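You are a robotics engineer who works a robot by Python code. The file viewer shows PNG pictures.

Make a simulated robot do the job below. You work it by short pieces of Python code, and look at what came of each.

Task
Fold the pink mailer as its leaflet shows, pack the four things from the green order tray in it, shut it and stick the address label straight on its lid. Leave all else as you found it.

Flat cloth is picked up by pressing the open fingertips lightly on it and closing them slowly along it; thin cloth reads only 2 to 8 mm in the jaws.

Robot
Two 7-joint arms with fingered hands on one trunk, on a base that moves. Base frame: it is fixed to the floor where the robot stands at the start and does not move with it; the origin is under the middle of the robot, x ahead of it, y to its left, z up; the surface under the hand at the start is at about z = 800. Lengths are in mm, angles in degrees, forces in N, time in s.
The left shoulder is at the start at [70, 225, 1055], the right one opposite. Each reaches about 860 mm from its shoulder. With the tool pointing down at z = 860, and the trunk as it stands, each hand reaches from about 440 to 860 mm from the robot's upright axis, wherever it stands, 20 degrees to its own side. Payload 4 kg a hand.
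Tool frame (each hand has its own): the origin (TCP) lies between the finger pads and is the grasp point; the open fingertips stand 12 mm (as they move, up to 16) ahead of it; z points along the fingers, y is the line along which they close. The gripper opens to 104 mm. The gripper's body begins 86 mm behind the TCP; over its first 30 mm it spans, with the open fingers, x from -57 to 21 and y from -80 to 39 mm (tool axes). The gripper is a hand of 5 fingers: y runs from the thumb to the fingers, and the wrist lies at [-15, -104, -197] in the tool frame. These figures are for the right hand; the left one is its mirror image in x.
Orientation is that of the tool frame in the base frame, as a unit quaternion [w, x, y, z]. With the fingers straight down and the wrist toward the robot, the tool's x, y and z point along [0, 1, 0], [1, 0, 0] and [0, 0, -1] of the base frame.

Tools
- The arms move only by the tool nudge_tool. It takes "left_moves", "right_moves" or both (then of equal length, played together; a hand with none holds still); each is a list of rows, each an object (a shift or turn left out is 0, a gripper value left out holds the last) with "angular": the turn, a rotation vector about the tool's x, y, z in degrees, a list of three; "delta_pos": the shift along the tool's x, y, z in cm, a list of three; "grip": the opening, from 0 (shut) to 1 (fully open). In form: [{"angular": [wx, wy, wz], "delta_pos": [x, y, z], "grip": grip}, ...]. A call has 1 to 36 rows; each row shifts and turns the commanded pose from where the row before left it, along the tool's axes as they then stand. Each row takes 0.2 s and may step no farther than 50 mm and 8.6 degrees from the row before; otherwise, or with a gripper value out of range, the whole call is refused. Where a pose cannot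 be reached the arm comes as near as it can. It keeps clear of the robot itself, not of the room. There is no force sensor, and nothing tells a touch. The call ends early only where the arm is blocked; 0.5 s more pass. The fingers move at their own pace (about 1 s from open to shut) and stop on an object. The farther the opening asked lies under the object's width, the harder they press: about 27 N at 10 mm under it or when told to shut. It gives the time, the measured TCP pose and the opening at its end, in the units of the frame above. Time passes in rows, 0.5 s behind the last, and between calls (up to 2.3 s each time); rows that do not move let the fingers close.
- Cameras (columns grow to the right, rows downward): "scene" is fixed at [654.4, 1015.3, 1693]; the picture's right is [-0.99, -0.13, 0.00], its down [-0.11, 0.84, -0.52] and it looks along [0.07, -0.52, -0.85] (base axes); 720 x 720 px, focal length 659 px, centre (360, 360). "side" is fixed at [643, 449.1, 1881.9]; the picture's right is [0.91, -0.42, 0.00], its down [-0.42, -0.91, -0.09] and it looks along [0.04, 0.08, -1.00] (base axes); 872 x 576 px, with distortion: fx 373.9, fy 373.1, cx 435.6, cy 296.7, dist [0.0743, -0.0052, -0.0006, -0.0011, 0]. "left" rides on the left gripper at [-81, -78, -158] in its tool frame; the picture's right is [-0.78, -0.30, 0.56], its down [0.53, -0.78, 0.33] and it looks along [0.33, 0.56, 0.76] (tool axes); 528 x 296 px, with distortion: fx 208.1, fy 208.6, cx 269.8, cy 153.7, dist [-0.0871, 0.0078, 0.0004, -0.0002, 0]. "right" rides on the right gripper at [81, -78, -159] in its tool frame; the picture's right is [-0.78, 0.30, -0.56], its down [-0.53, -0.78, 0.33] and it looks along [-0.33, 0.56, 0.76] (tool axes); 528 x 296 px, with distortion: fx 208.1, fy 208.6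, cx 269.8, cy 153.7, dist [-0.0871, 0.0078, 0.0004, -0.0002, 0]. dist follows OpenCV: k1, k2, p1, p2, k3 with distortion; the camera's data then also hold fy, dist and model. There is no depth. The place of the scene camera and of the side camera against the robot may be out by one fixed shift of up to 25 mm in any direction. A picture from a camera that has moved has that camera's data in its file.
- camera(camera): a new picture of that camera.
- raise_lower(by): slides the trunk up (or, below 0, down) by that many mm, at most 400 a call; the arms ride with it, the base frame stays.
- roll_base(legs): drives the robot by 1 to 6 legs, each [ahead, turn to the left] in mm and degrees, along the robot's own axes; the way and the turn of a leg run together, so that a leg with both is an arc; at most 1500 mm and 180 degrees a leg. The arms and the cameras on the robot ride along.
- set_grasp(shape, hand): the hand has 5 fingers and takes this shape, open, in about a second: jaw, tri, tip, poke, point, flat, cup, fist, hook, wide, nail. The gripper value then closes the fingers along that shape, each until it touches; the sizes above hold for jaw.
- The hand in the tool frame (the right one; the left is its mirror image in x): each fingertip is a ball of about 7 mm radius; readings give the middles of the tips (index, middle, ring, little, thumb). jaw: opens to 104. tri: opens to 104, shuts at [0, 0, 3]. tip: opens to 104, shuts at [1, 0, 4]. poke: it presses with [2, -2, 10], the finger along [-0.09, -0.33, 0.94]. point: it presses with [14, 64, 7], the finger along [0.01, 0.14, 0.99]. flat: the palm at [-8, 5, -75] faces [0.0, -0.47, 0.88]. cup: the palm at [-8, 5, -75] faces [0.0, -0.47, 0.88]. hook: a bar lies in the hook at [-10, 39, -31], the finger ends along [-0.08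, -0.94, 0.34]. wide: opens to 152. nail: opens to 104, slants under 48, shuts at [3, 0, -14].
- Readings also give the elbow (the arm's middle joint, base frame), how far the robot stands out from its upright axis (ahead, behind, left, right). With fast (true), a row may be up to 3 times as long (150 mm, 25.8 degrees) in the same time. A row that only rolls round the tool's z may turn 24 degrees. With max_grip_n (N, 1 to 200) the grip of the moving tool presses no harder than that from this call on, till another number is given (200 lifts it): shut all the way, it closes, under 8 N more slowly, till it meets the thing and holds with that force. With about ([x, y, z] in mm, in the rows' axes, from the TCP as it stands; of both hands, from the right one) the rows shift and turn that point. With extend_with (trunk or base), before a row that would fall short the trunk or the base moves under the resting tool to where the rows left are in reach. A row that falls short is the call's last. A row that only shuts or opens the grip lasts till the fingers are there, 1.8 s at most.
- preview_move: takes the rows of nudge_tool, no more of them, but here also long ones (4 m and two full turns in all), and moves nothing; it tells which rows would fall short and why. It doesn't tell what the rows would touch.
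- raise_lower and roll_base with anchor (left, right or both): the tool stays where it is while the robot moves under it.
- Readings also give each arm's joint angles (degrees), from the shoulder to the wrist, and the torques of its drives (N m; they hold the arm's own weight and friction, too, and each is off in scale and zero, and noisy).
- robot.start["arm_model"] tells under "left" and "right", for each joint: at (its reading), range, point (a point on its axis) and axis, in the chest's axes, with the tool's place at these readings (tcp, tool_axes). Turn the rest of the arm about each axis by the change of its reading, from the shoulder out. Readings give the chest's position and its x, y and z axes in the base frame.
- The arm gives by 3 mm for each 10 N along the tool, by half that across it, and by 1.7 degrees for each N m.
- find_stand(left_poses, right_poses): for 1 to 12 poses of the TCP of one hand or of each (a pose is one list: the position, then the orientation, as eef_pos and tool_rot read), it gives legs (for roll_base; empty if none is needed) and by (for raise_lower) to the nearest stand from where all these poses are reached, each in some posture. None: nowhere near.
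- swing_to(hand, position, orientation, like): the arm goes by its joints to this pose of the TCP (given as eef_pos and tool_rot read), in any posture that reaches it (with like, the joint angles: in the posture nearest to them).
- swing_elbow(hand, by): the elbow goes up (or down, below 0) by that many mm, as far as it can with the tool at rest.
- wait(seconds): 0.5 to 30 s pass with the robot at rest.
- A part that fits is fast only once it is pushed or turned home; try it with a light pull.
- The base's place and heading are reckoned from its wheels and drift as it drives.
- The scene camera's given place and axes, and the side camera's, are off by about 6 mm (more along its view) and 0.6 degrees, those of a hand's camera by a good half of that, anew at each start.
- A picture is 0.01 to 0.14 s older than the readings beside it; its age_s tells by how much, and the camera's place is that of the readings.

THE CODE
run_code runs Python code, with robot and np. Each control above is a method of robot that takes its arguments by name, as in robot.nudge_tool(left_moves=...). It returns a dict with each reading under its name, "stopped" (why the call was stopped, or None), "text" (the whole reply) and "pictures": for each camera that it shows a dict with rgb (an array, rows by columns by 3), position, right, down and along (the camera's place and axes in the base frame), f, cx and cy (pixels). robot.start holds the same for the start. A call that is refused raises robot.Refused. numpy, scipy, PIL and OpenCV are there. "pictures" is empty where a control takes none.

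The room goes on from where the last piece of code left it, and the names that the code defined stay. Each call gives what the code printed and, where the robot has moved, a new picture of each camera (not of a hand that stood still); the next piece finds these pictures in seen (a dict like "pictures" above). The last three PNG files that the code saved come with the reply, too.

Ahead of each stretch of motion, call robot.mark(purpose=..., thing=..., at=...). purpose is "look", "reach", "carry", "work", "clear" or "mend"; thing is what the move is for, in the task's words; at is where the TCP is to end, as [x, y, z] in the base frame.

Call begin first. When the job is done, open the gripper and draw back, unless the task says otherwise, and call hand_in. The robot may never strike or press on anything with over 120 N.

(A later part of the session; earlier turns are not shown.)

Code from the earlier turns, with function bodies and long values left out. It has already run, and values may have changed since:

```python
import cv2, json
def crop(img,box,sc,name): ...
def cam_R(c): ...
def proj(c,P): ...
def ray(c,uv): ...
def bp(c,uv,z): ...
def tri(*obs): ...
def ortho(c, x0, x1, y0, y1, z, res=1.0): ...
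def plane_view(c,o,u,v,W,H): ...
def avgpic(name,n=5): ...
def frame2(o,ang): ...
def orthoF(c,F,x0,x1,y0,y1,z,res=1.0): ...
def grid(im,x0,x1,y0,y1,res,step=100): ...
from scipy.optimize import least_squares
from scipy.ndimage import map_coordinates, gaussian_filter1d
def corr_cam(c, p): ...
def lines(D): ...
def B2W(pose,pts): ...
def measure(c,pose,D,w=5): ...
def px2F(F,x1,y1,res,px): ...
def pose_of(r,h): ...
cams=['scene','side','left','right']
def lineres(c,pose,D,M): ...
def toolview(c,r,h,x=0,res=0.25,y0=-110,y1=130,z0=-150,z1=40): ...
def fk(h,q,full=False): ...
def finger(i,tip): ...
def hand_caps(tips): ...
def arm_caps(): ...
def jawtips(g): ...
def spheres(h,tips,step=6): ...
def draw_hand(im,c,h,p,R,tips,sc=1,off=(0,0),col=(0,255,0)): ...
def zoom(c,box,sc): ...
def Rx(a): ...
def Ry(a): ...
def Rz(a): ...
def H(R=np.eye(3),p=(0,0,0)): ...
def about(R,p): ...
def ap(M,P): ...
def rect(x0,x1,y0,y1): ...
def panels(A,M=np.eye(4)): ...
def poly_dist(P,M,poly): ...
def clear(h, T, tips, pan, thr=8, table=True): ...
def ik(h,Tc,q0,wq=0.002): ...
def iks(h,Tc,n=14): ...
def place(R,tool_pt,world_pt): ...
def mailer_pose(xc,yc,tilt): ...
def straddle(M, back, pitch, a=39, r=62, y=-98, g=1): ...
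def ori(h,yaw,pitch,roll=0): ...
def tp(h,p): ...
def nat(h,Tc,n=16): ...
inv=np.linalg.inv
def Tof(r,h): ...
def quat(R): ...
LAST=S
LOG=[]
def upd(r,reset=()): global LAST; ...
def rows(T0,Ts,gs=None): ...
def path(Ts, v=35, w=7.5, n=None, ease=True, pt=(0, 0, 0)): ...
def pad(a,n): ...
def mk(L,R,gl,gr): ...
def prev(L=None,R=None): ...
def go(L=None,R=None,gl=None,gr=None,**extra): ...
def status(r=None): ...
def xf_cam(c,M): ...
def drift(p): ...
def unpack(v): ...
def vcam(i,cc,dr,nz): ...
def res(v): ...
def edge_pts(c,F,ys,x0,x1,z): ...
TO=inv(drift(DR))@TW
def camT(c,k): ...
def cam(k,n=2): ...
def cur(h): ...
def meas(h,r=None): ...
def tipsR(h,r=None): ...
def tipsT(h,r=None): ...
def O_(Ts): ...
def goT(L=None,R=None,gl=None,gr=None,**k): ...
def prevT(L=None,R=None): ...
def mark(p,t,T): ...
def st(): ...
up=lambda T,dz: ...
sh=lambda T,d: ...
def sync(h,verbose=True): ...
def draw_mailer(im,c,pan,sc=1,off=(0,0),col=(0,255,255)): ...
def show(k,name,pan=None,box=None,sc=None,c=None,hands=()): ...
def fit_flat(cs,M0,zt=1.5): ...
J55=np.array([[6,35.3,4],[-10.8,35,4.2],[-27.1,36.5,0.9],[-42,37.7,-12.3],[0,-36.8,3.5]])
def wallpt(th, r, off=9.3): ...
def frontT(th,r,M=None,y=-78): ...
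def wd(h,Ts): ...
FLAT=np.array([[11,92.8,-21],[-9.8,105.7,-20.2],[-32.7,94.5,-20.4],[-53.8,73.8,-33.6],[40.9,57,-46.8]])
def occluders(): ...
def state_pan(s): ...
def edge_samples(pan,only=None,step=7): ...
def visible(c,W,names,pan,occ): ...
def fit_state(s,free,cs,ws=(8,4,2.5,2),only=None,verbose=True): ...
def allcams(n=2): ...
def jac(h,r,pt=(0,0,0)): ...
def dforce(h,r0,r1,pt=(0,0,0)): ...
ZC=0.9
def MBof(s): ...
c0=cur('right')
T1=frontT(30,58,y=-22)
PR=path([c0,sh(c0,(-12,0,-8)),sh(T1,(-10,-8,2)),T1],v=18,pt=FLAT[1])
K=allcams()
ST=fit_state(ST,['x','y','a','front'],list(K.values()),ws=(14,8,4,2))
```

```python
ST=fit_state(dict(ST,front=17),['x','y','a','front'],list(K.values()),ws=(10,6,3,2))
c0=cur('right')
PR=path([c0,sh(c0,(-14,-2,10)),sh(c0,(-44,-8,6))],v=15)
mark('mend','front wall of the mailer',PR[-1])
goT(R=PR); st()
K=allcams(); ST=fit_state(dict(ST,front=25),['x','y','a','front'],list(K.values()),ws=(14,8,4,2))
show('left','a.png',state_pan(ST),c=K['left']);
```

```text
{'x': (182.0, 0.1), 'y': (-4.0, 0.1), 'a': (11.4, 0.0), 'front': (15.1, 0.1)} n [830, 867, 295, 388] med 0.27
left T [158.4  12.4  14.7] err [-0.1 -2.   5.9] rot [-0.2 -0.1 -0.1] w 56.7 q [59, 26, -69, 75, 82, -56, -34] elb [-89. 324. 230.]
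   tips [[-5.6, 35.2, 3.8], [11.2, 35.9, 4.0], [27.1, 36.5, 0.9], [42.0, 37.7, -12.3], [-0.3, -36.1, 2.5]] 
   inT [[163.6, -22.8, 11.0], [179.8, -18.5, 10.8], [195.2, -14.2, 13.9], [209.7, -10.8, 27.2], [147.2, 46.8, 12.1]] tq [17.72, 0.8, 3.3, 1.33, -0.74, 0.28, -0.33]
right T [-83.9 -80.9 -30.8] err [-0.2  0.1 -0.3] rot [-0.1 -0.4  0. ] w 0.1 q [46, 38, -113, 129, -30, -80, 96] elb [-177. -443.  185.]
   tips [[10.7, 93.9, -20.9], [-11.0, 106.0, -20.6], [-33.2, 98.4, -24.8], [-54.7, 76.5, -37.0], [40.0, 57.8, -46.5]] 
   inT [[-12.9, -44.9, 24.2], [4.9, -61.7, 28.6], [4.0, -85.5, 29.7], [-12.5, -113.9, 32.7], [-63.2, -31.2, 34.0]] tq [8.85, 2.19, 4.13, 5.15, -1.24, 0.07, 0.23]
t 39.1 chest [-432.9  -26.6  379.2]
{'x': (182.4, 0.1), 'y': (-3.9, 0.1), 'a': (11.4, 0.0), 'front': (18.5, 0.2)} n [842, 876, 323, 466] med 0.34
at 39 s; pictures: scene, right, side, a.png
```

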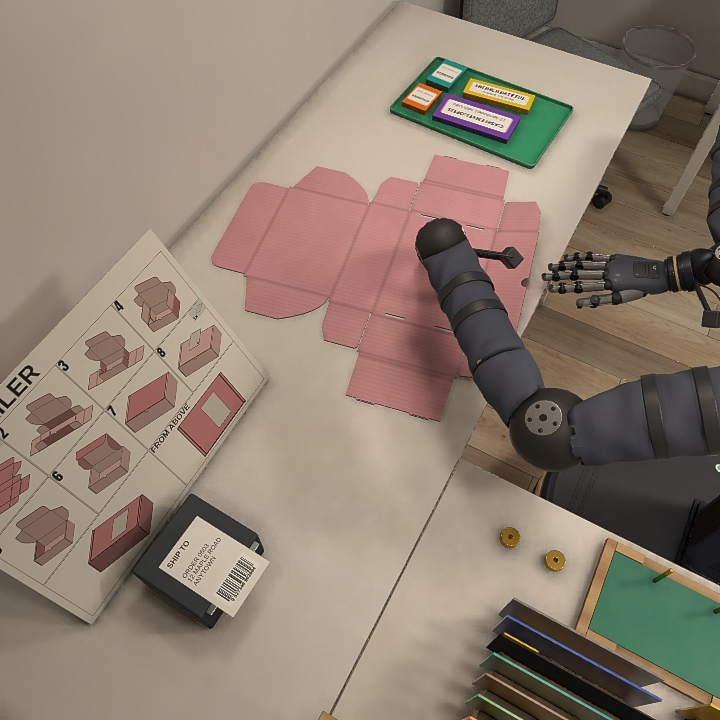

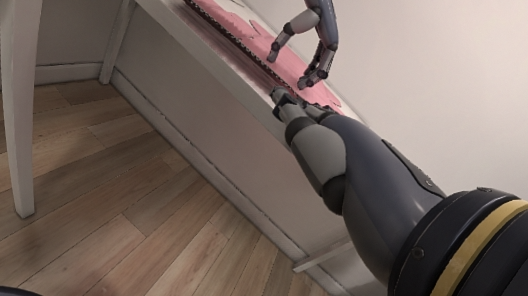

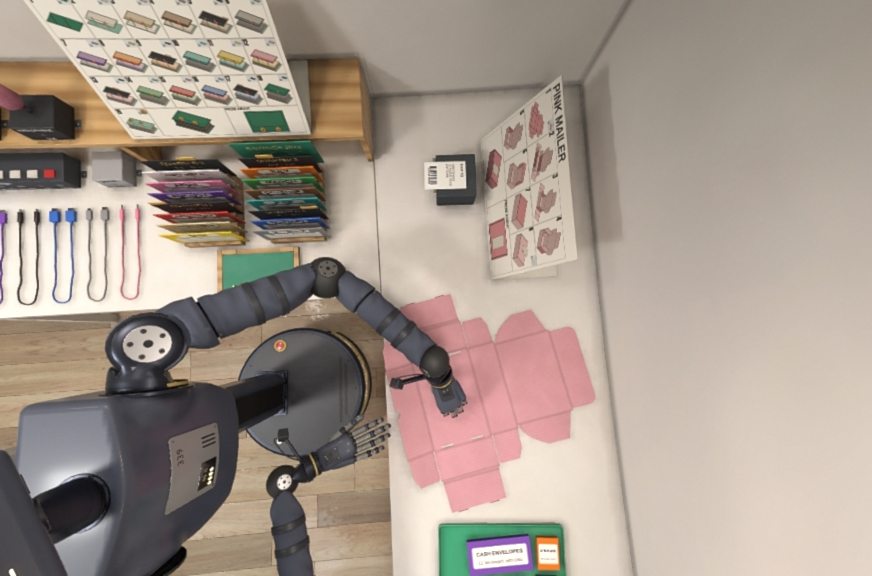

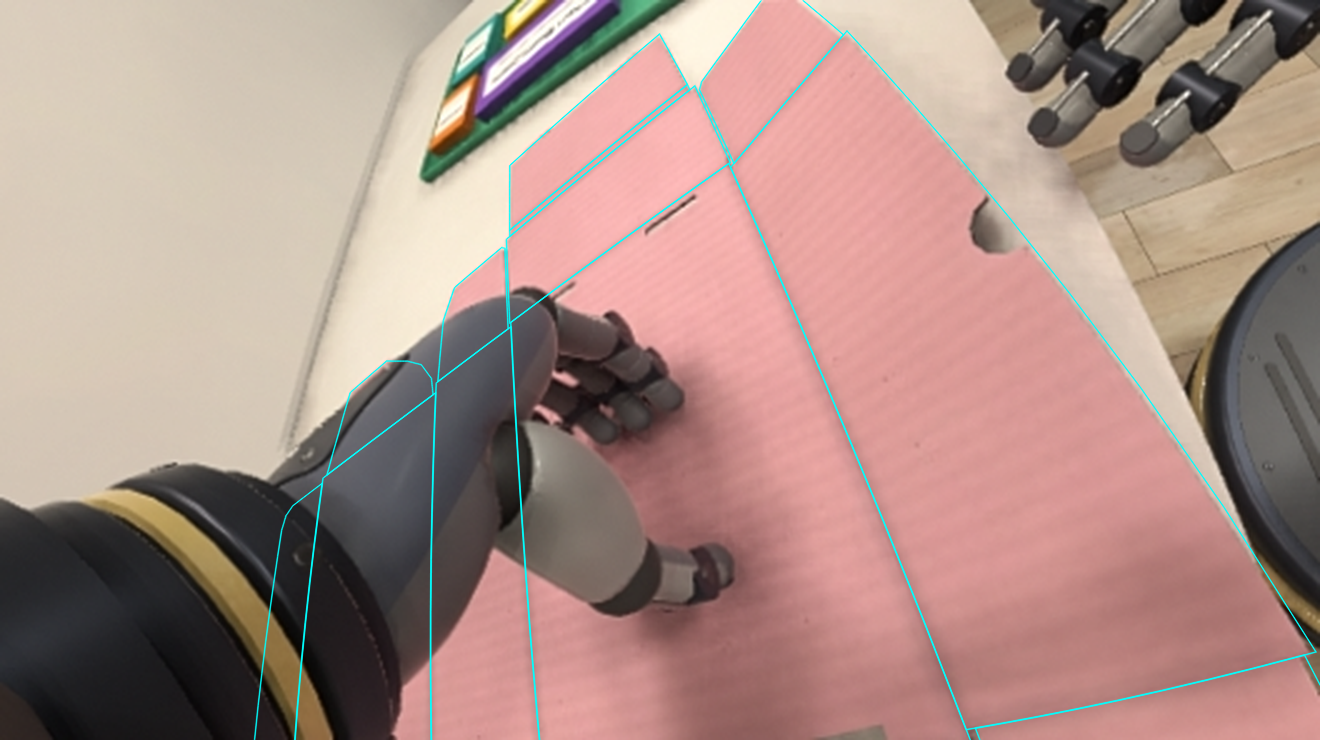

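```python
FLAT=np.array([[10.8,93.9,-21],[-11,106,-20.6],[-33,98,-24.5],[-54.7,76.5,-37],[40,57.8,-46.5]])
MB=MBof(ST); A=ST['a']
Th=MB@H(ori('left',80,0),(24,8,0)); Th[2,3]=9.3
PL=path([cur('left'),up(cur('left'),13),up(Th,13)],v=18)+path([up(Th,13),Th],n=3)
def fT(th,r,pitch,y=-20,yaw=5,off=9.5):
    x,z=wallpt(th,r,off); return place(Rz(A)@ori('right',yaw,pitch),FLAT[1],ap(MB,(x,y,z)))
Ta=place(Rz(A)@ori('right',5,33),FLAT[1],ap(MB,(-172,-22,11))); Tb=place(Rz(A)@ori('right',5,33),FLAT[1],ap(MB,(-140,-22,11)))
print(clear('right',Ta,FLAT,state_pan(ST),8)); print(clear('right',Tb,FLAT,state_pan(ST),8))
for th,r,p in[(25,57,31),(40,55,27),(60,55,22),(90,55,18),(125,55,14),(160,55,10)]:
    print(th,clear('right',fT(th,r,p),FLAT,state_pan(dict(ST,front=th)),5),'|',clear('left',Th,J55,{'front':state_pan(dict(ST,front=th))['front']},12,False),wd('right',[fT(th,r,p)]))
PR=pad(path([cur('right'),Ta],n=len(PL)-1),len(PL))+path([Ta,Tb],v=12)
mark('reach','front wall of the mailer',Tb)
goT(L=PL,R=PR); st()
K=allcams(); ST=fit_state(ST,['x','y','a','front'],list(K.values()),ws=(8,4,2))
show('left','a.png',state_pan(ST),c=K['left']);show('right','b.png',state_pan(ST),c=K['right']);
```

```text
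table/I3:-1.4 table/L3:2.8 table/M3:4.9 table/R2:6.9 table/R3:3.8
front/M2:0.1 front/M3:0.1 front/R2:4.0 front/R3:3.3 table/I1:4.1 table/I2:0.1 table/I3:-1.4 table/L1:1.9 table/L2:1.2 table/L3:1.5 table/M3:4.9 table/R2:6.9 table/R3:3.8
25 front/M2:2.9 front/M3:1.6 table/I3:3.5 |  [375]
40 front/M3:1.6 |  [355]
60 front/M3:1.5 |  [336]
90 front/M3:1.4 |  [337]
125 front/M3:1.5 |  [360]
160 front/I3:4.8 front/M3:1.6 |  [390]
left T [204.5   8.2  14.7] err [ 0.2 -0.5  5.4] rot [-0.1 -0.4  0.2] w 57.1 q [61, 20, -67, 62, 82, -56, -38] elb [-72. 288. 235.]
   tips [[-5.6, 35.2, 3.8], [11.2, 35.9, 4.0], [27.1, 36.5, 0.9], [42.0, 37.7, -12.3], [0.1, -37.0, 2.9]] 
   inT [[212.3, -26.6, 11.0], [228.2, -21.0, 10.9], [243.2, -15.7, 14.1], [257.4, -11.3, 27.4], [191.0, 42.6, 11.7]] tq [20.01, 0.31, 4.19, 2.39, -0.37, 0.29, -0.23]
right T [-27.3 -65.4 -62.8] err [ 0.8 -0.9  0.3] rot [-0.2  0.1  0.2] w 0.1 q [42, 33, -111, 113, -43, -76, 106] elb [-178. -423.  165.]
   tips [[11.1, 93.4, -21.5], [-11.0, 106.0, -20.6], [-33.2, 98.4, -24.8], [-54.7, 76.5, -37.0], [40.0, 57.8, -46.5]] 
   inT [[33.4, -35.6, 6.0], [50.3, -53.6, 12.1], [48.4, -77.3, 11.5], [30.5, -105.1, 9.9], [-16.5, -20.3, 7.5]] tq [10.14, 1.03, 4.48, 4.25, -1.05, -0.07, 0.19]
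t 41.9 chest [-432.1  -26.7  380.4]
{'x': (182.2, 0.1), 'y': (-4.0, 0.2), 'a': (11.4, 0.0), 'front': (19.5, 0.2)} n [766, 824, 276, 86] med 0.31
at 42 s; pictures: scene, right, left, side, a.png, b.png
```

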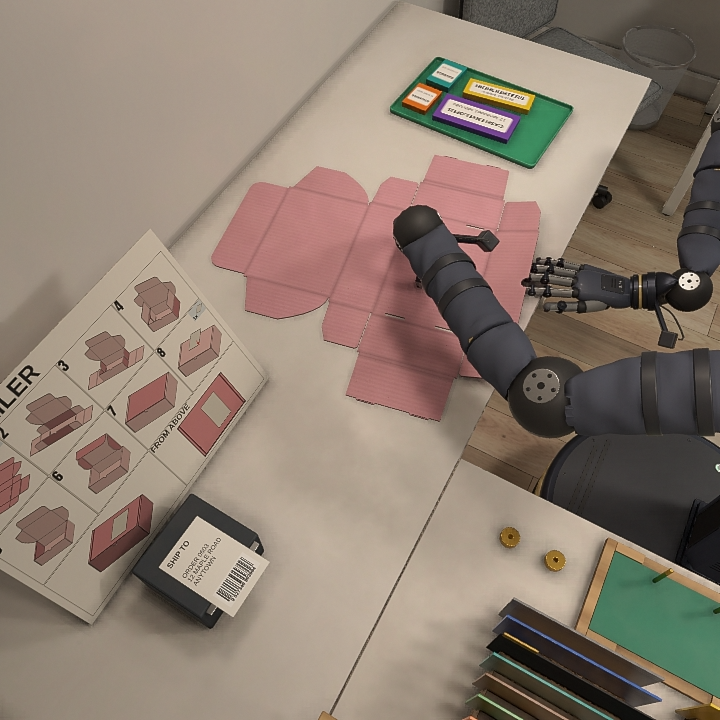

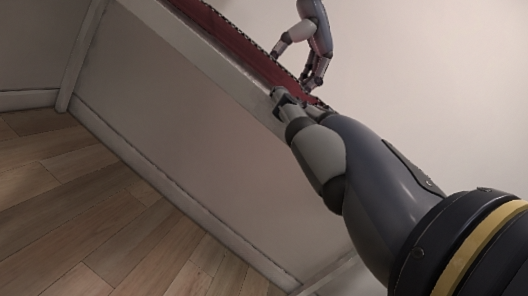

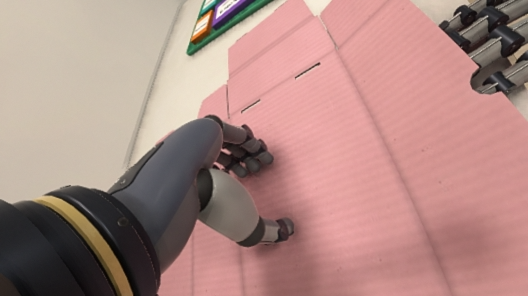

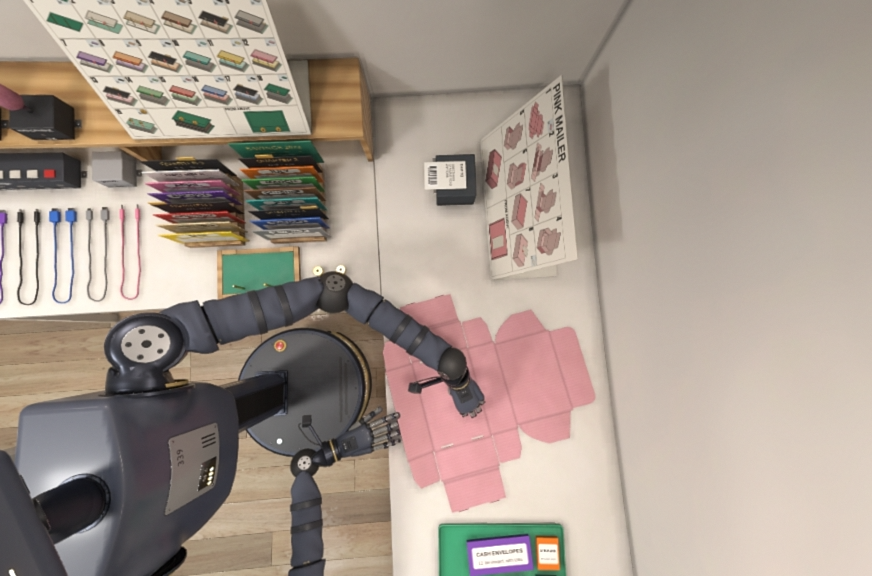

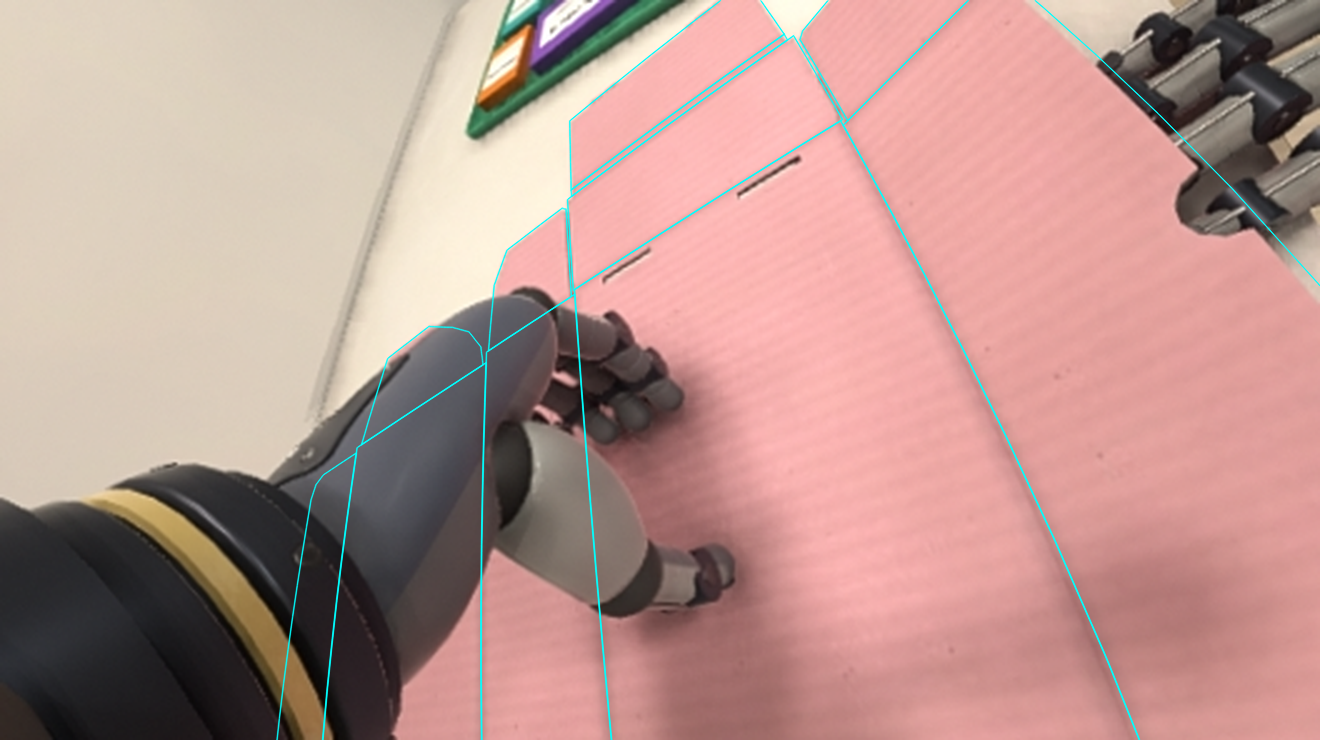

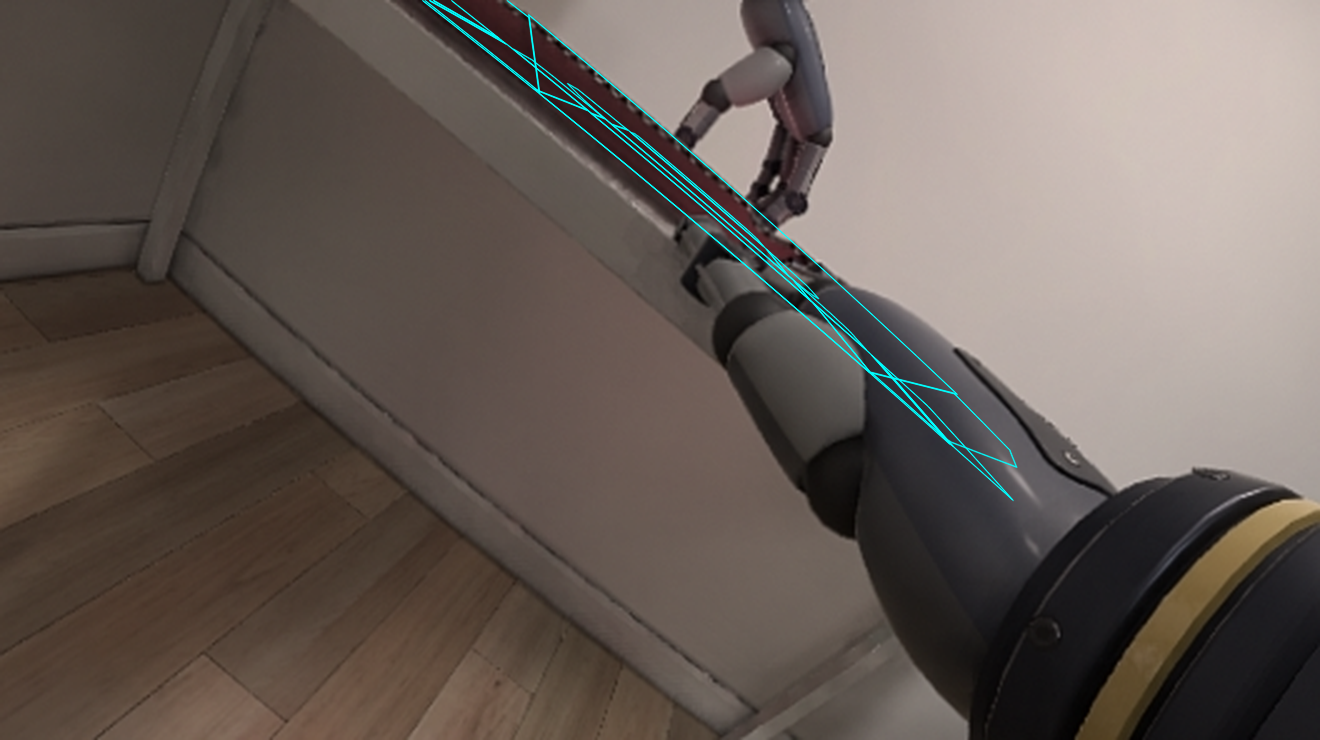

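```python
MB=MBof(ST)
ths=[24,31,40,51,63,76,89,102,114,123,128]
arc=[fT(th,np.interp(th,[20,40,130],[58,55,55]),np.interp(th,[20,40,60,90,130],[33,28,24,20,16])) for th in ths]
mark('work','front wall of the mailer',arc[-1])
goT(R=arc); st()
K=allcams(); ST=fit_state(dict(ST,front=125),['x','y','a','front'],list(K.values()),ws=(10,6,3,2))
show('left','a.png',state_pan(ST),c=K['left']);show('scene','b.png',state_pan(ST),c=K['scene']);
print(dforce('left',LOG[-2][0],LOG[-1][0],(0,35,4))); print(ap(inv(state_pan(ST)['front'][0]),tipsT('right')).round(1))
```

```text
left T [204.4   8.7  15.2] err [ 0.  -0.   5.9] rot [-0.  -0.3  0. ] w 57.3 q [62, 20, -68, 62, 83, -56, -38] elb [-72. 288. 239.]
   tips [[-6.0, 35.6, 4.1], [11.1, 34.4, 3.2], [27.1, 36.5, 0.9], [42.0, 37.7, -12.3], [-2.0, -36.2, 3.3]] 
   inT [[211.8, -26.7, 11.1], [227.3, -19.3, 12.1], [242.9, -15.4, 14.5], [257.2, -11.1, 27.7], [189.3, 41.6, 11.8]] tq [19.71, -0.84, 3.5, 2.42, -0.12, 0.02, -0.09]
right T [ 36.4 -51.2   1.6] err [-0.4 -0.1  0.9] rot [ 0.  -0.4 -0. ] w 0.1 q [59, 32, -101, 118, -1, -72, 89] elb [-119. -411.  228.]
   tips [[12.5, 95.7, -24.2], [-8.5, 109.7, -24.9], [-33.3, 97.0, -24.1], [-54.7, 76.5, -37.0], [40.0, 57.8, -46.5]] 
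   inT [[114.2, -15.2, 52.1], [132.8, -31.6, 56.8], [128.4, -58.8, 52.5], [112.0, -85.9, 59.0], [65.5, -0.9, 62.6]] tq [15.21, 0.56, 7.56, 2.53, -1.62, 0.27, 0.22]
t 44.6 chest [-432.2  -26.9  380.6]
{'x': (205.7, 0.1), 'y': (-0.7, 0.2), 'a': (16.2, 0.0), 'front': (104.0, 0.1)} n [793, 825, 251, 182] med 0.33
(array([-1.3, -0.9, -0.6]), array([ 0.56, -0.33, -0.21, -0.4 ,  0.01, -0.03,  0.13]))
[[-129.    11.6  -22.2]
 [-136.8   -9.4  -10.5]
 [-129.7  -34.2  -20.9]
 [-130.4  -55.7  -45.1]
 [-128.8   39.   -66.3]]
at 45 s; pictures: scene, right, side, a.png, b.png
```

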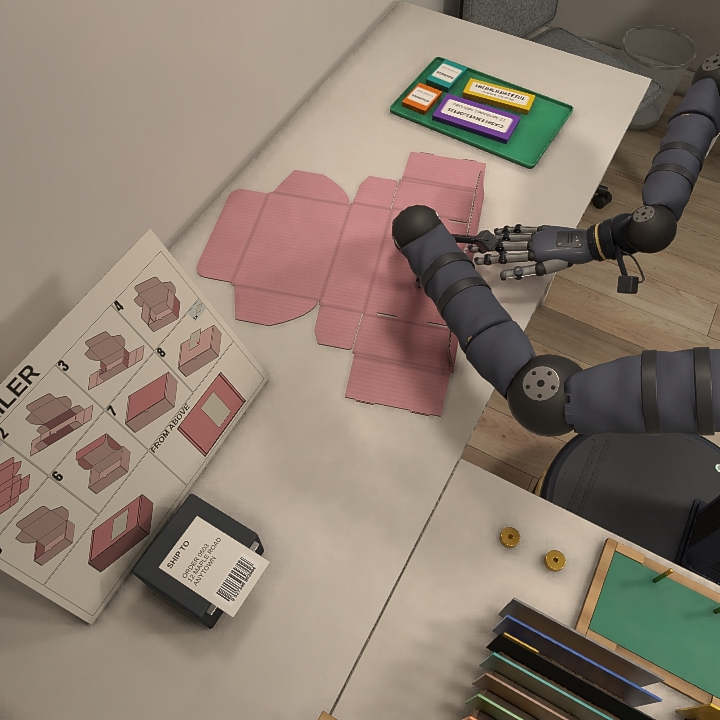

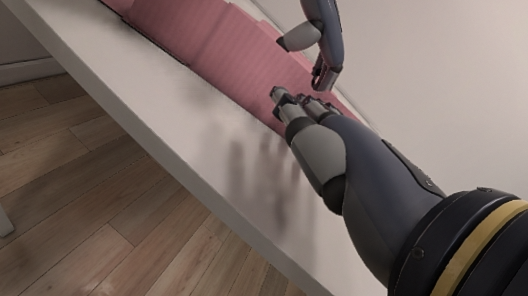

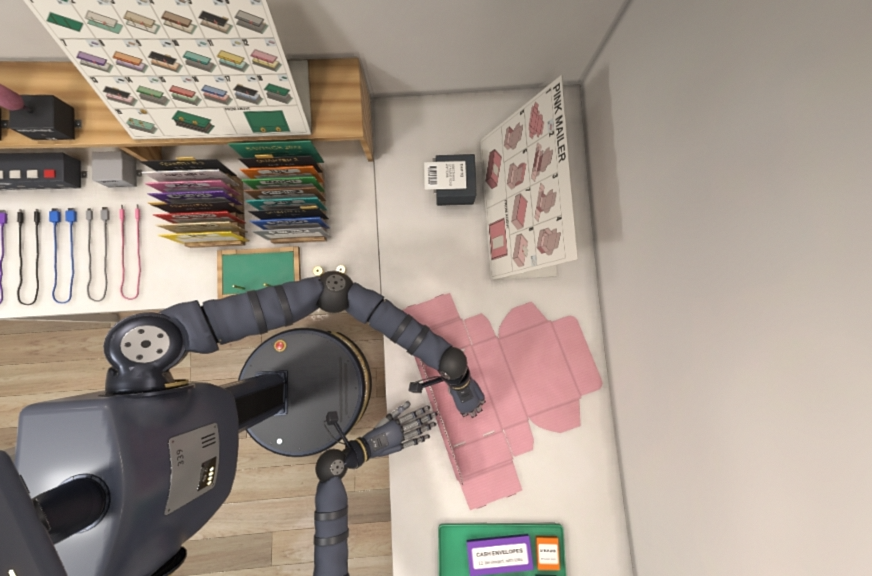

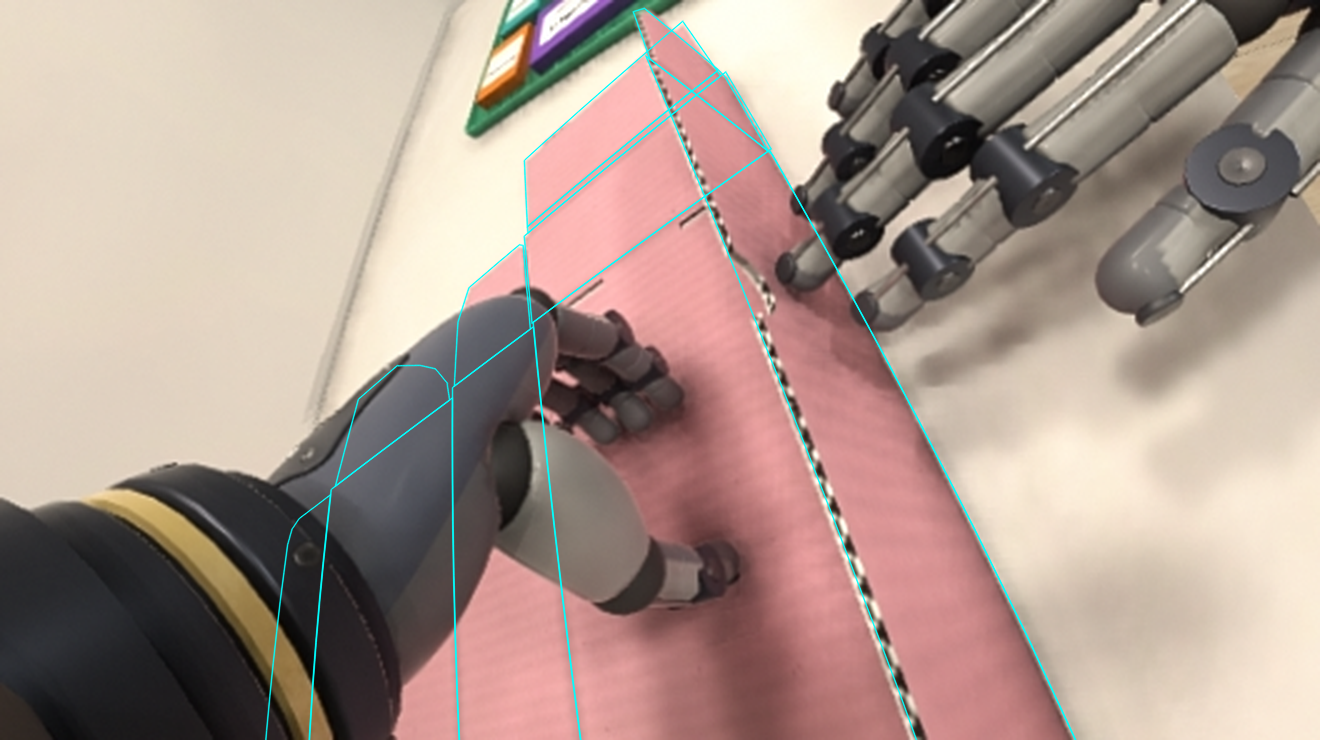

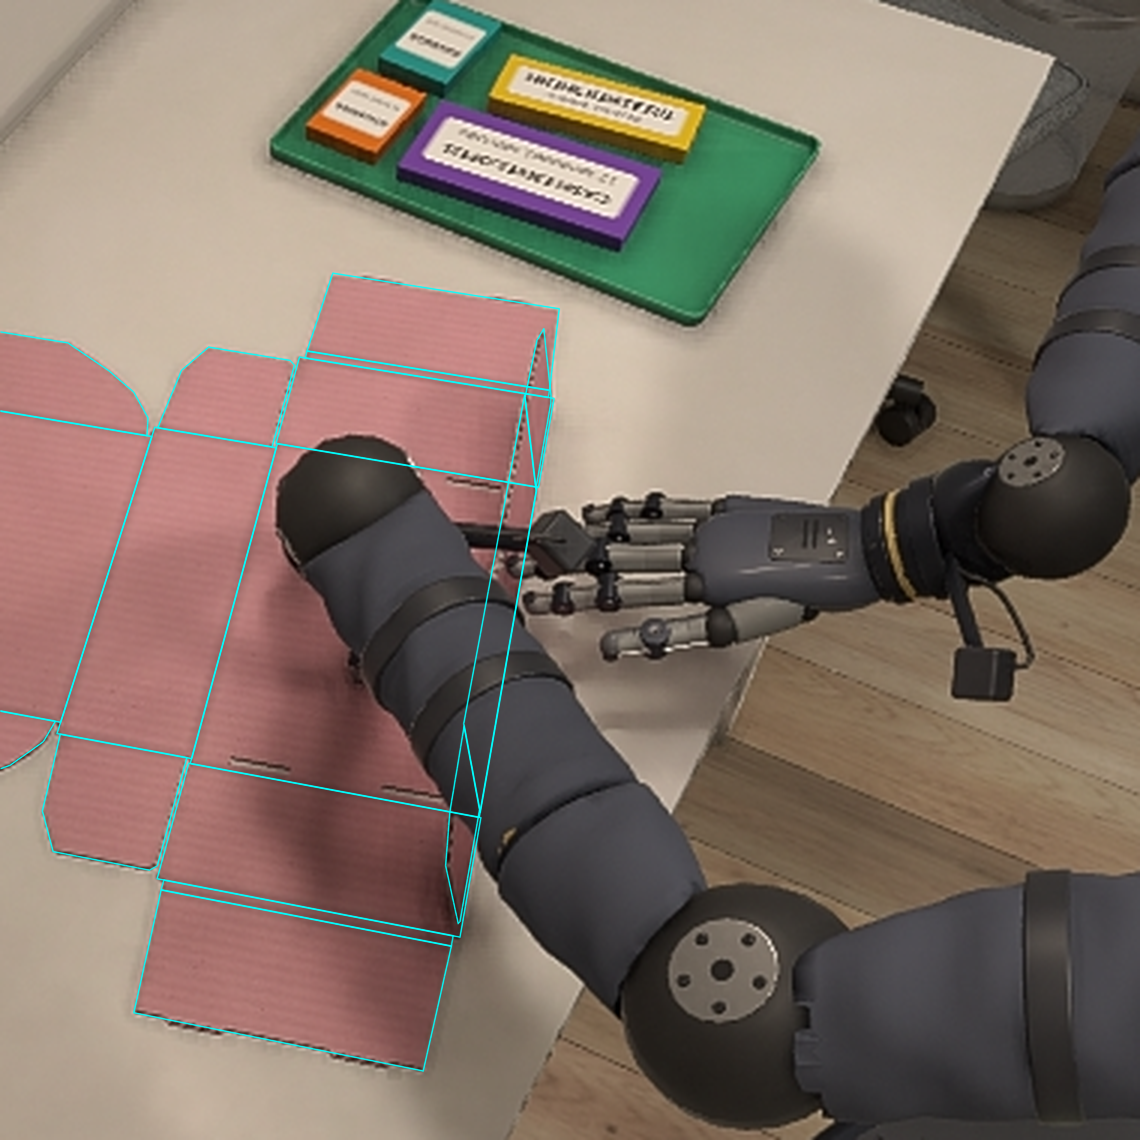

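```python
K1=allcams(); s1=fit_state(ST,['x','y','a','front'],list(K1.values()),ws=(3,2)); t1=robot.camera(camera='left')['time']
upd(robot.wait(seconds=2)); K=allcams(); ST=fit_state(ST,['x','y','a','front'],list(K.values()),ws=(3,2)); print(t1,LAST['time'])
print(np.abs(K['left']['rgb'].astype(float)-K1['left']['rgb']).mean())
def gfeat(h,r):
    P,R,pts,axs=fk(h,r[h+'_joint angles'],True); g=np.array([0,0,9.81]); cols=[]
    for p,n in[(pts[3],3),(pts[5],4)]:
        c=(np.cross(axs,p-pts)@g)/1000; c[n:]=0; cols.append(c)
    cols.append((np.cross(axs,pts[5]-pts)@g)/1000*0)
    for j in range(3): cols.append(np.cross(axs,R[:,j])@g*0.1)
    return np.array(cols).T
def gfit(h,idx):
    A=np.concatenate([np.c_[gfeat(h,LOG[i][0]),np.eye(7)] for i in idx]); b=np.concatenate([LOG[i][0][h+'_joint torques'] for i in idx]); w=np.tile(1/np.array([.5,.5,.3,.3,.1,.1,.04]),len(idx))
    x=np.linalg.lstsq(np.vstack([A*w[:,None],np.eye(13)[6:]*(1/np.array([.7,.7,.4,.4,.15,.15,.1]))[:,None]]),np.r_[b*w,np.zeros(7)],rcond=None)[0]; return x,(b-A@x).reshape(-1,7)
def force(h,r,pt):
    x=GP[h]; dt=np.array(r[h+'_joint torques'])-np.c_[gfeat(h,r),np.eye(7)]@x; J,_=jac(h,r,pt); w=1/np.array([.5,.5,.3,.3,.1,.1,.06])
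    F=np.linalg.lstsq(J*w[:,None],dt*w,rcond=None)[0]; return F.round(1),(dt-J@F).round(2)
GP={}
GP['right'],rs=gfit('right',[0,1,2,5,7,8,11,12]); print(GP['right'].round(2)); print(rs.round(2))
GP['left'],rs=gfit('left',[0,1,2,3,4]); print(GP['left'].round(2)); print(rs.round(2))
for i in range(5,len(LOG)): print(i,'R',force('right',LOG[i][0],FLAT[1])[0],'L',force('left',LOG[i][0],(0,20,10)))
```

```text
{'x': (205.7, 0.1), 'y': (-0.7, 0.2), 'a': (16.2, 0.0), 'front': (104.0, 0.1)} n [796, 827, 252, 179] med 0.32
Traceback (most recent call last):
  File "code32", line 2, in <module>
    K1=allcams(); s1=fit_state(ST,['x','y','a','front'],list(K1.values()),ws=(3,2)); t1=robot.camera(camera='left')['time']
                                                                                        ~~~~~~~~~~~~~~~~~~~~~~~~~~~^^^^^^^^
KeyError: 'time'
at 45 s; pictures: none, as the robot has not moved
```

```python
upd(robot.wait(seconds=1.5)); K=allcams(); ST=fit_state(ST,['x','y','a','front'],list(K.values()),ws=(3,2)); print(LAST['time'])
def gfeat(h,r):
    P,R,pts,axs=fk(h,r[h+'_joint angles'],True); g=np.array([0,0,9.81]); cols=[]
    for p,n in[(pts[3],3),(pts[5],4)]:
        c=(np.cross(axs,p-pts)@g)/1000; c[n:]=0; cols.append(c)
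    cols.append(np.zeros(7))
    for j in range(3): cols.append(np.cross(axs,R[:,j])@g*0.1)
    return np.array(cols).T
def gfit(h,idx):
    A=np.concatenate([np.c_[gfeat(h,LOG[i][0]),np.eye(7)] for i in idx]); b=np.concatenate([LOG[i][0][h+'_joint torques'] for i in idx]); w=np.tile(1/np.array([.5,.5,.3,.3,.1,.1,.04]),len(idx))
    x=np.linalg.lstsq(np.vstack([A*w[:,None],np.eye(13)[6:]*(1/np.array([.7,.7,.4,.4,.15,.15,.1]))[:,None]]),np.r_[b*w,np.zeros(7)],rcond=None)[0]; return x,(b-A@x).reshape(-1,7)
def force(h,r,pt):
    x=GP[h]; dt=np.array(r[h+'_joint torques'])-np.c_[gfeat(h,r),np.eye(7)]@x; J,_=jac(h,r,pt); w=1/np.array([.5,.5,.3,.3,.1,.1,.06])
    F=np.linalg.lstsq(J*w[:,None],dt*w,rcond=None)[0]; return F.round(1),(dt-J@F).round(2)
GP={}
GP['right'],rs=gfit('right',[0,1,2,5,7,8,11,12]); print(GP['right'].round(2)); print(rs.round(2))
GP['left'],rs=gfit('left',[0,1,2,3,4]); print(GP['left'].round(2)); print(rs.round(2))
for i in range(5,len(LOG)): print(i,'R',force('right',LOG[i][0],FLAT[1])[0],'L',*force('left',LOG[i][0],(0,20,10)))
st()
```

```text
{'x': (205.8, 0.1), 'y': (-0.7, 0.2), 'a': (16.2, 0.0), 'front': (103.5, 0.1)} n [795, 827, 251, 181] med 0.32
46.1
[ 2.85  2.14 -0.    0.02  0.8   0.92  0.27 -0.09  0.18 -0.46 -0.15  0.19
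  0.21]
[[-0.04 -0.15  0.18 -0.16  0.07  0.09 -0.04]
 [ 0.55 -0.63 -0.25 -0.2  -0.1  -0.08  0.01]
 [-0.36  0.29 -0.03  0.04 -0.    0.04  0.01]
 [-0.18  0.22 -0.03  0.18 -0.   -0.03  0.02]
 [ 0.2  -0.3   0.05 -0.08 -0.01  0.13  0.02]
 [-0.11  0.31  0.11  0.19 -0.14 -0.09  0.02]
 [-0.25  0.37  0.02  0.15 -0.05 -0.01  0.01]
 [ 0.33 -0.15  0.06 -0.39  0.17  0.04 -0.03]]
[ 3.710e+00  2.580e+00 -0.000e+00  2.000e-01  1.040e+00 -1.043e+01
  9.700e-01 -4.900e-01 -1.300e-01  2.200e-01 -7.000e-02 -3.000e-02
  1.000e-02]
[[ 1.25  1.12 -0.24  0.11  0.12 -0.13 -0.03]
 [ 0.46  0.05 -0.05  0.27 -0.05 -0.1  -0.02]
 [-0.52 -0.68  0.22  0.16 -0.05  0.1   0.04]
 [-0.41  0.18  0.15  0.19  0.    0.07  0.  ]
 [-0.29 -0.92 -0.16 -0.6  -0.06  0.05  0.01]]
5 R [-0.2 -0.1 -0. ] L [ 2.1 -2.4 -9.2] [ 0.2  -0.35 -0.25  0.11 -0.06 -0.02 -0.04]
6 R [-0.   0.   0.1] L [-1.7 -1.9 -9.7] [-0.48 -0.18 -0.16  0.15 -0.08  0.   -0.05]
7 R [0.8 0.4 0.1] L [  0.5  -2.8 -10. ] [-0.07 -0.38 -0.19  0.06 -0.06 -0.01 -0.07]
8 R [-0.6 -0.6  0.9] L [ 1.3 -2.3 -9. ] [-0.32  0.23  0.16 -0.47  0.13  0.02 -0.03]
9 R [3.1 1.5 2.7] L [-0.9 -1.3 -8.3] [-0.18  0.61 -0.05 -0.25  0.1   0.06  0.05]
10 R [ 0.4  0.  -0.2] L [  2.7  -3.1 -13.3] [ 0.78 -0.37 -0.29 -0.13  0.03 -0.03 -0.08]
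11 R [-0.6 -0.4  0.4] L [  2.8  -2.6 -14.7] [ 0.7  -0.07 -0.31 -0.35  0.1   0.   -0.08]
12 R [ 1.4  0.5 -0.8] L [  1.6  -1.4 -10.5] [ 0.13  0.12 -0.1  -0.15  0.08  0.01 -0.07]
13 R [3.9 1.4 0.4] L [ -0.2  -2.1 -11.1] [ 0.69 -0.21 -0.31 -0.52  0.07  0.    0.06]
14 R [ 2.8  0.3 -1.8] L [  1.4  -1.3 -11.8] [ 0.89 -0.44 -0.42  0.14 -0.05 -0.03 -0.05]
left T [204.5   8.   15.6] err [ 0.2 -0.7  6.3] rot [-0.1 -0.1  0.4] w 57.7 q [62, 20, -68, 62, 83, -56, -38] elb [-72. 288. 239.]
   tips [[-6.2, 35.2, 3.0], [11.0, 34.7, 4.3], [27.1, 36.5, 0.9], [42.0, 37.7, -12.3], [-1.4, -37.2, 3.4]] 
   inT [[211.8, -27.0, 12.7], [227.6, -20.2, 11.4], [243.2, -15.9, 14.8], [257.5, -11.4, 28.1], [189.4, 42.0, 12.1]] tq [20.13, -0.15, 3.41, 2.37, -0.64, 0.14, -0.26]
right T [ 36.9 -49.6   3.5] err [0.  1.5 2.8] rot [ 0.1 -1.   0.2] w 0.1 q [59, 32, -101, 118, -2, -72, 90] elb [-119. -411.  228.]
   tips [[12.5, 95.7, -24.2], [-11.3, 107.8, -20.7], [-33.3, 97.0, -24.1], [-54.7, 76.5, -37.0], [40.0, 57.8, -46.5]] 
   inT [[114.0, -13.4, 54.9], [132.9, -32.6, 55.2], [128.3, -56.9, 55.3], [112.0, -84.1, 61.6], [65.2, 0.8, 64.9]] tq [13.24, 1.02, 6.49, 2.13, -0.97, 0.08, 0.28]
t 46.1 chest [-432.8  -26.7  380.7]
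at 46 s; pictures: scene, side
```

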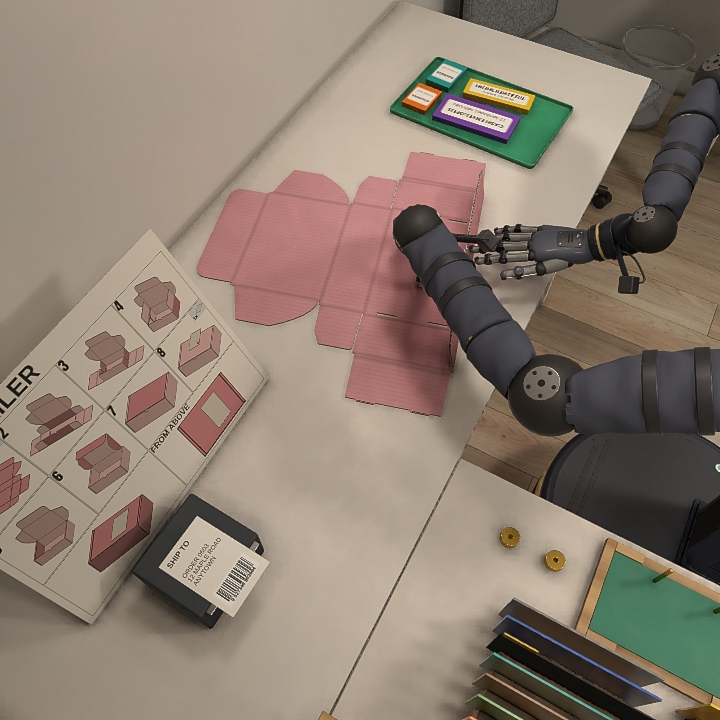

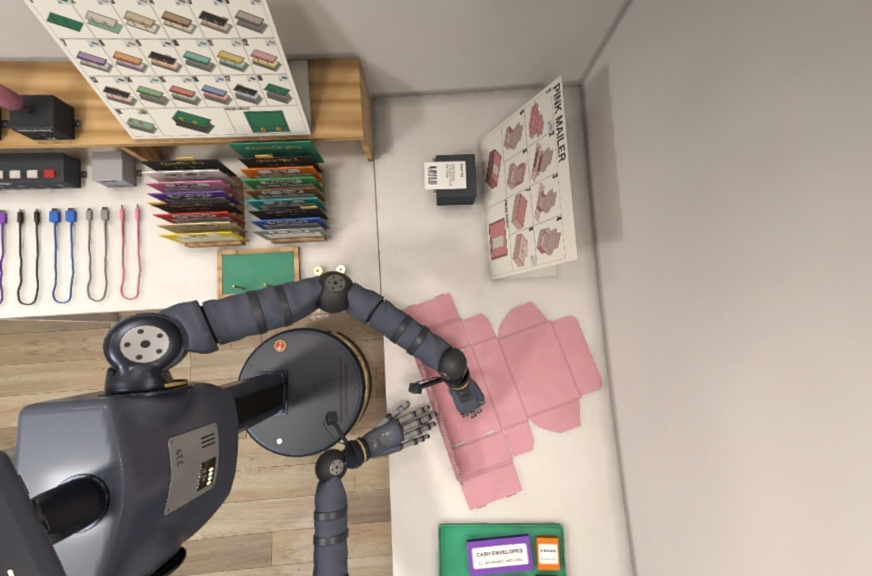

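```python
MB=MBof(ST); A=ST['a']
c0=cur('right'); tipc=np.array([-11,107.5,-21])
def fT2(th,r,pitch,y=-8,off=10):
    x,z=wallpt(th,r,off); return place(Rz(A)@ori('right',0,pitch),tipc,ap(MB,(x,y,z)))
arc=[c0]+[fT2(th,r,p) for th,r,p in[(108,55,18),(114,55,20),(120,54,22),(126,54,24),(130,54,25),(132,54,26)]]
print([ap(T,tipc).round().tolist() for T in arc])
mark('work','front wall of the mailer',arc[-1])
goT(L=[up(cur('left'),-4.5)],R=arc); st()
K=allcams(); ST=fit_state(dict(ST,front=128),['x','y','a','front'],list(K.values()),ws=(10,6,3,2))
show('left','a.png',state_pan(ST),c=K['left'])
print('R',force('right',LAST,FLAT[1])[0],'L',force('left',LAST,(0,20,10))[0]); print(ap(inv(state_pan(ST)['front'][0]),tipsT('right')).round(1))
```

```text
[[133.0, -34.0, 51.0], [137.0, -29.0, 56.0], [143.0, -27.0, 55.0], [147.0, -26.0, 53.0], [153.0, -25.0, 50.0], [156.0, -24.0, 49.0], [157.0, -23.0, 48.0]]
left T [204.7   7.5  15.5] err [ 0.4 -1.2 10.7] rot [-0.2 -0.3  0.1] w 58.2 q [62, 20, -68, 61, 83, -55, -38] elb [-73. 288. 235.]
   tips [[-6.3, 36.0, 4.1], [10.8, 36.8, 4.3], [27.1, 36.5, 0.9], [42.0, 37.7, -12.3], [1.7, -36.4, 2.5]] 
   inT [[212.1, -28.3, 11.6], [228.3, -22.8, 11.5], [243.3, -16.5, 14.9], [257.5, -12.1, 28.2], [192.9, 42.0, 12.8]] tq [16.23, 0.35, 1.24, 0.92, -0.87, -0.11, -0.26]
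right T [ 70.1 -36.  -16.4] err [-0.2  0.9  1.9] rot [ 0.2 -0.4  0. ] w 0.1 q [54, 29, -101, 108, -17, -67, 95] elb [-125. -397.  199.]
   tips [[12.5, 95.7, -24.2], [-10.1, 107.4, -20.6], [-33.3, 97.0, -24.1], [-54.7, 76.5, -37.0], [40.0, 57.8, -46.5]] 
   inT [[138.6, -3.2, 47.9], [156.5, -21.5, 49.8], [152.6, -46.8, 48.3], [135.4, -74.1, 50.7], [88.8, 10.9, 51.0]] tq [14.15, -0.86, 7.12, 2.68, -1.5, 0.34, 0.24]
t 48.1 chest [-433.1  -26.9  380.6]
{'x': (207.1, 0.1), 'y': (-0.5, 0.2), 'a': (16.4, 0.0), 'front': (126.2, 0.2)} n [786, 799, 223, 112] med 0.29
R [ 3.9  2.2 -0.2] L [  2.4  -2.7 -18.6]
[[-128.8   16.7  -15.4]
 [-137.5   -6.    -6.8]
 [-129.8  -29.1  -14.7]
 [-117.4  -50.5  -35.6]
 [-105.5   44.3  -52.6]]
at 48 s; pictures: scene, right, side, a.png
```

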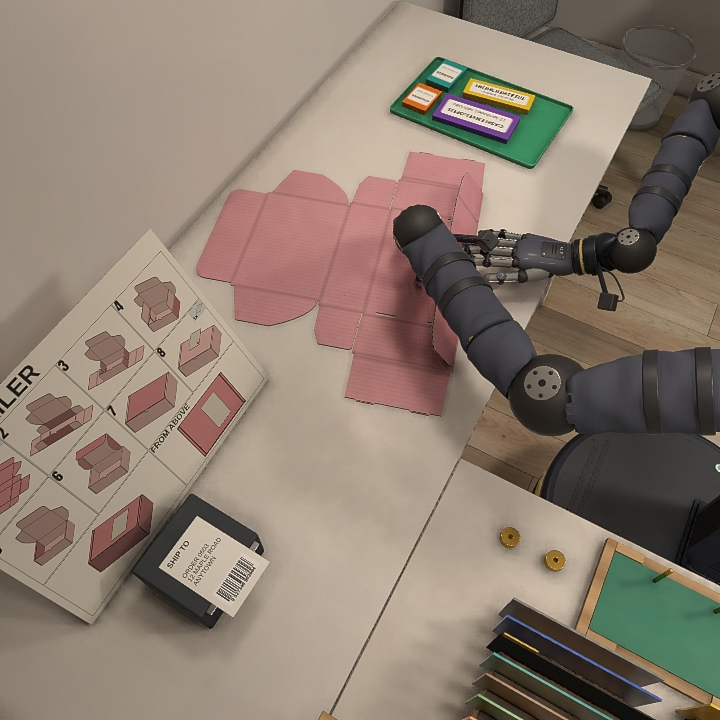

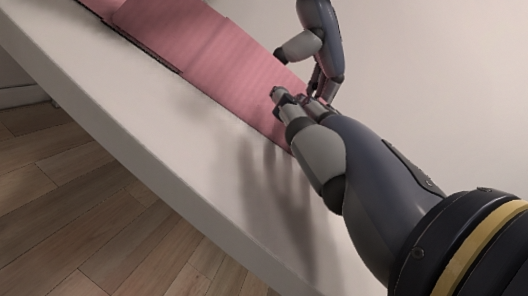

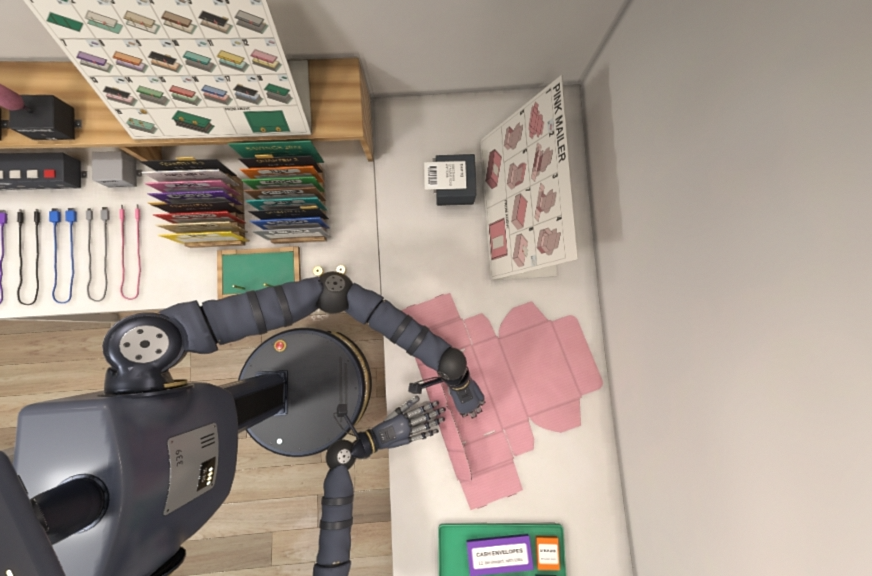

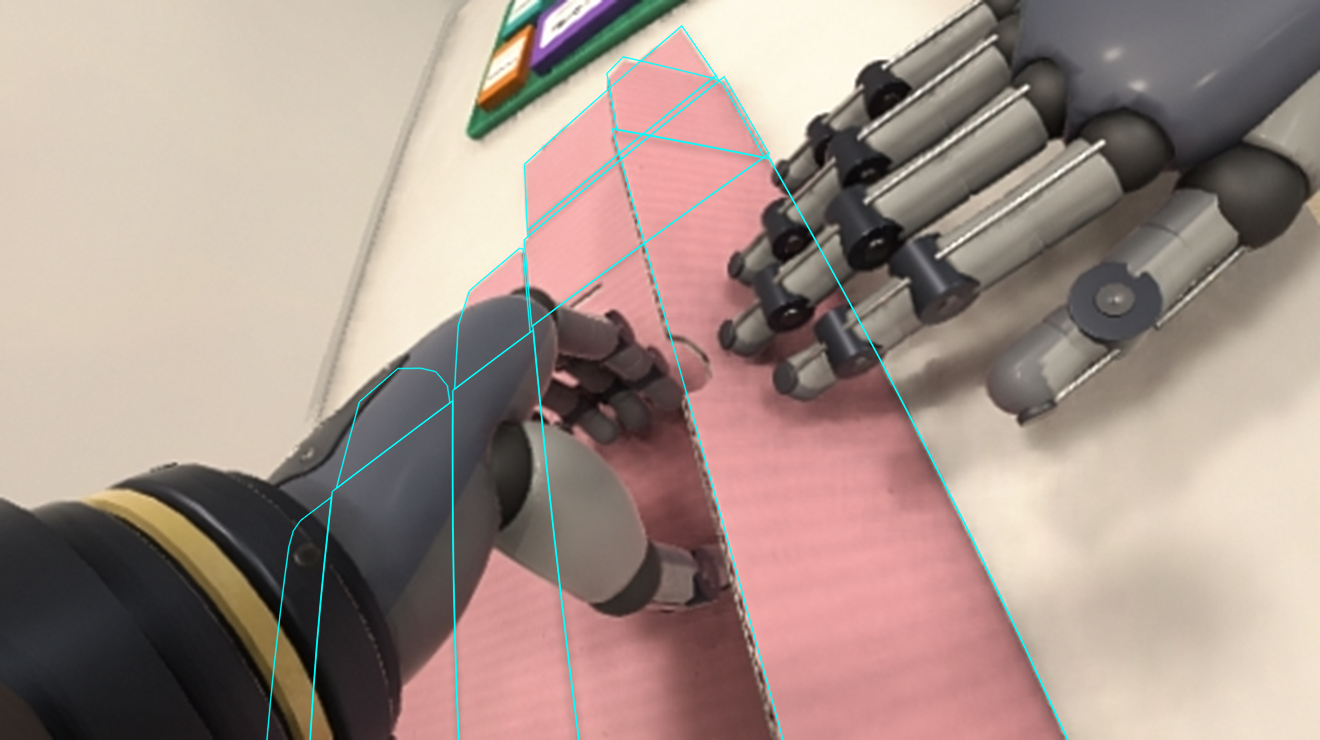

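```python
MB=MBof(ST); A=ST['a']
arc=[fT2(th,55,p) for th,p in[(123,25),(109,24),(94,23),(80,22),(70,22)]]
mark('clear','front wall of the mailer',arc[-1])
goT(R=arc); 
K=allcams(); ST=fit_state(dict(ST,front=80),['x','y','a','front'],list(K.values()),ws=(20,10,6,3,2))
show('left','a.png',state_pan(ST),c=K['left'])
print('R',force('right',LAST,FLAT[1])[0],'L',force('left',LAST,(0,20,10))[0]); print(ap(inv(state_pan(ST)['front'][0]),tipsT('right')).round(1))
```

```text
{'x': (207.5, 0.1), 'y': (-0.4, 0.2), 'a': (16.4, 0.0), 'front': (67.4, 0.1)} n [804, 856, 274, 117] med 0.3
R [1.9 0.7 0.2] L [  2.5  -2.9 -19. ]
[[-141.3   13.8  -21.5]
 [-135.    -8.8  -12.6]
 [-141.4  -32.   -20.4]
 [-154.5  -53.2  -40.9]
 [-163.6   41.6  -59.2]]
at 50 s; pictures: scene, right, side, a.png
```

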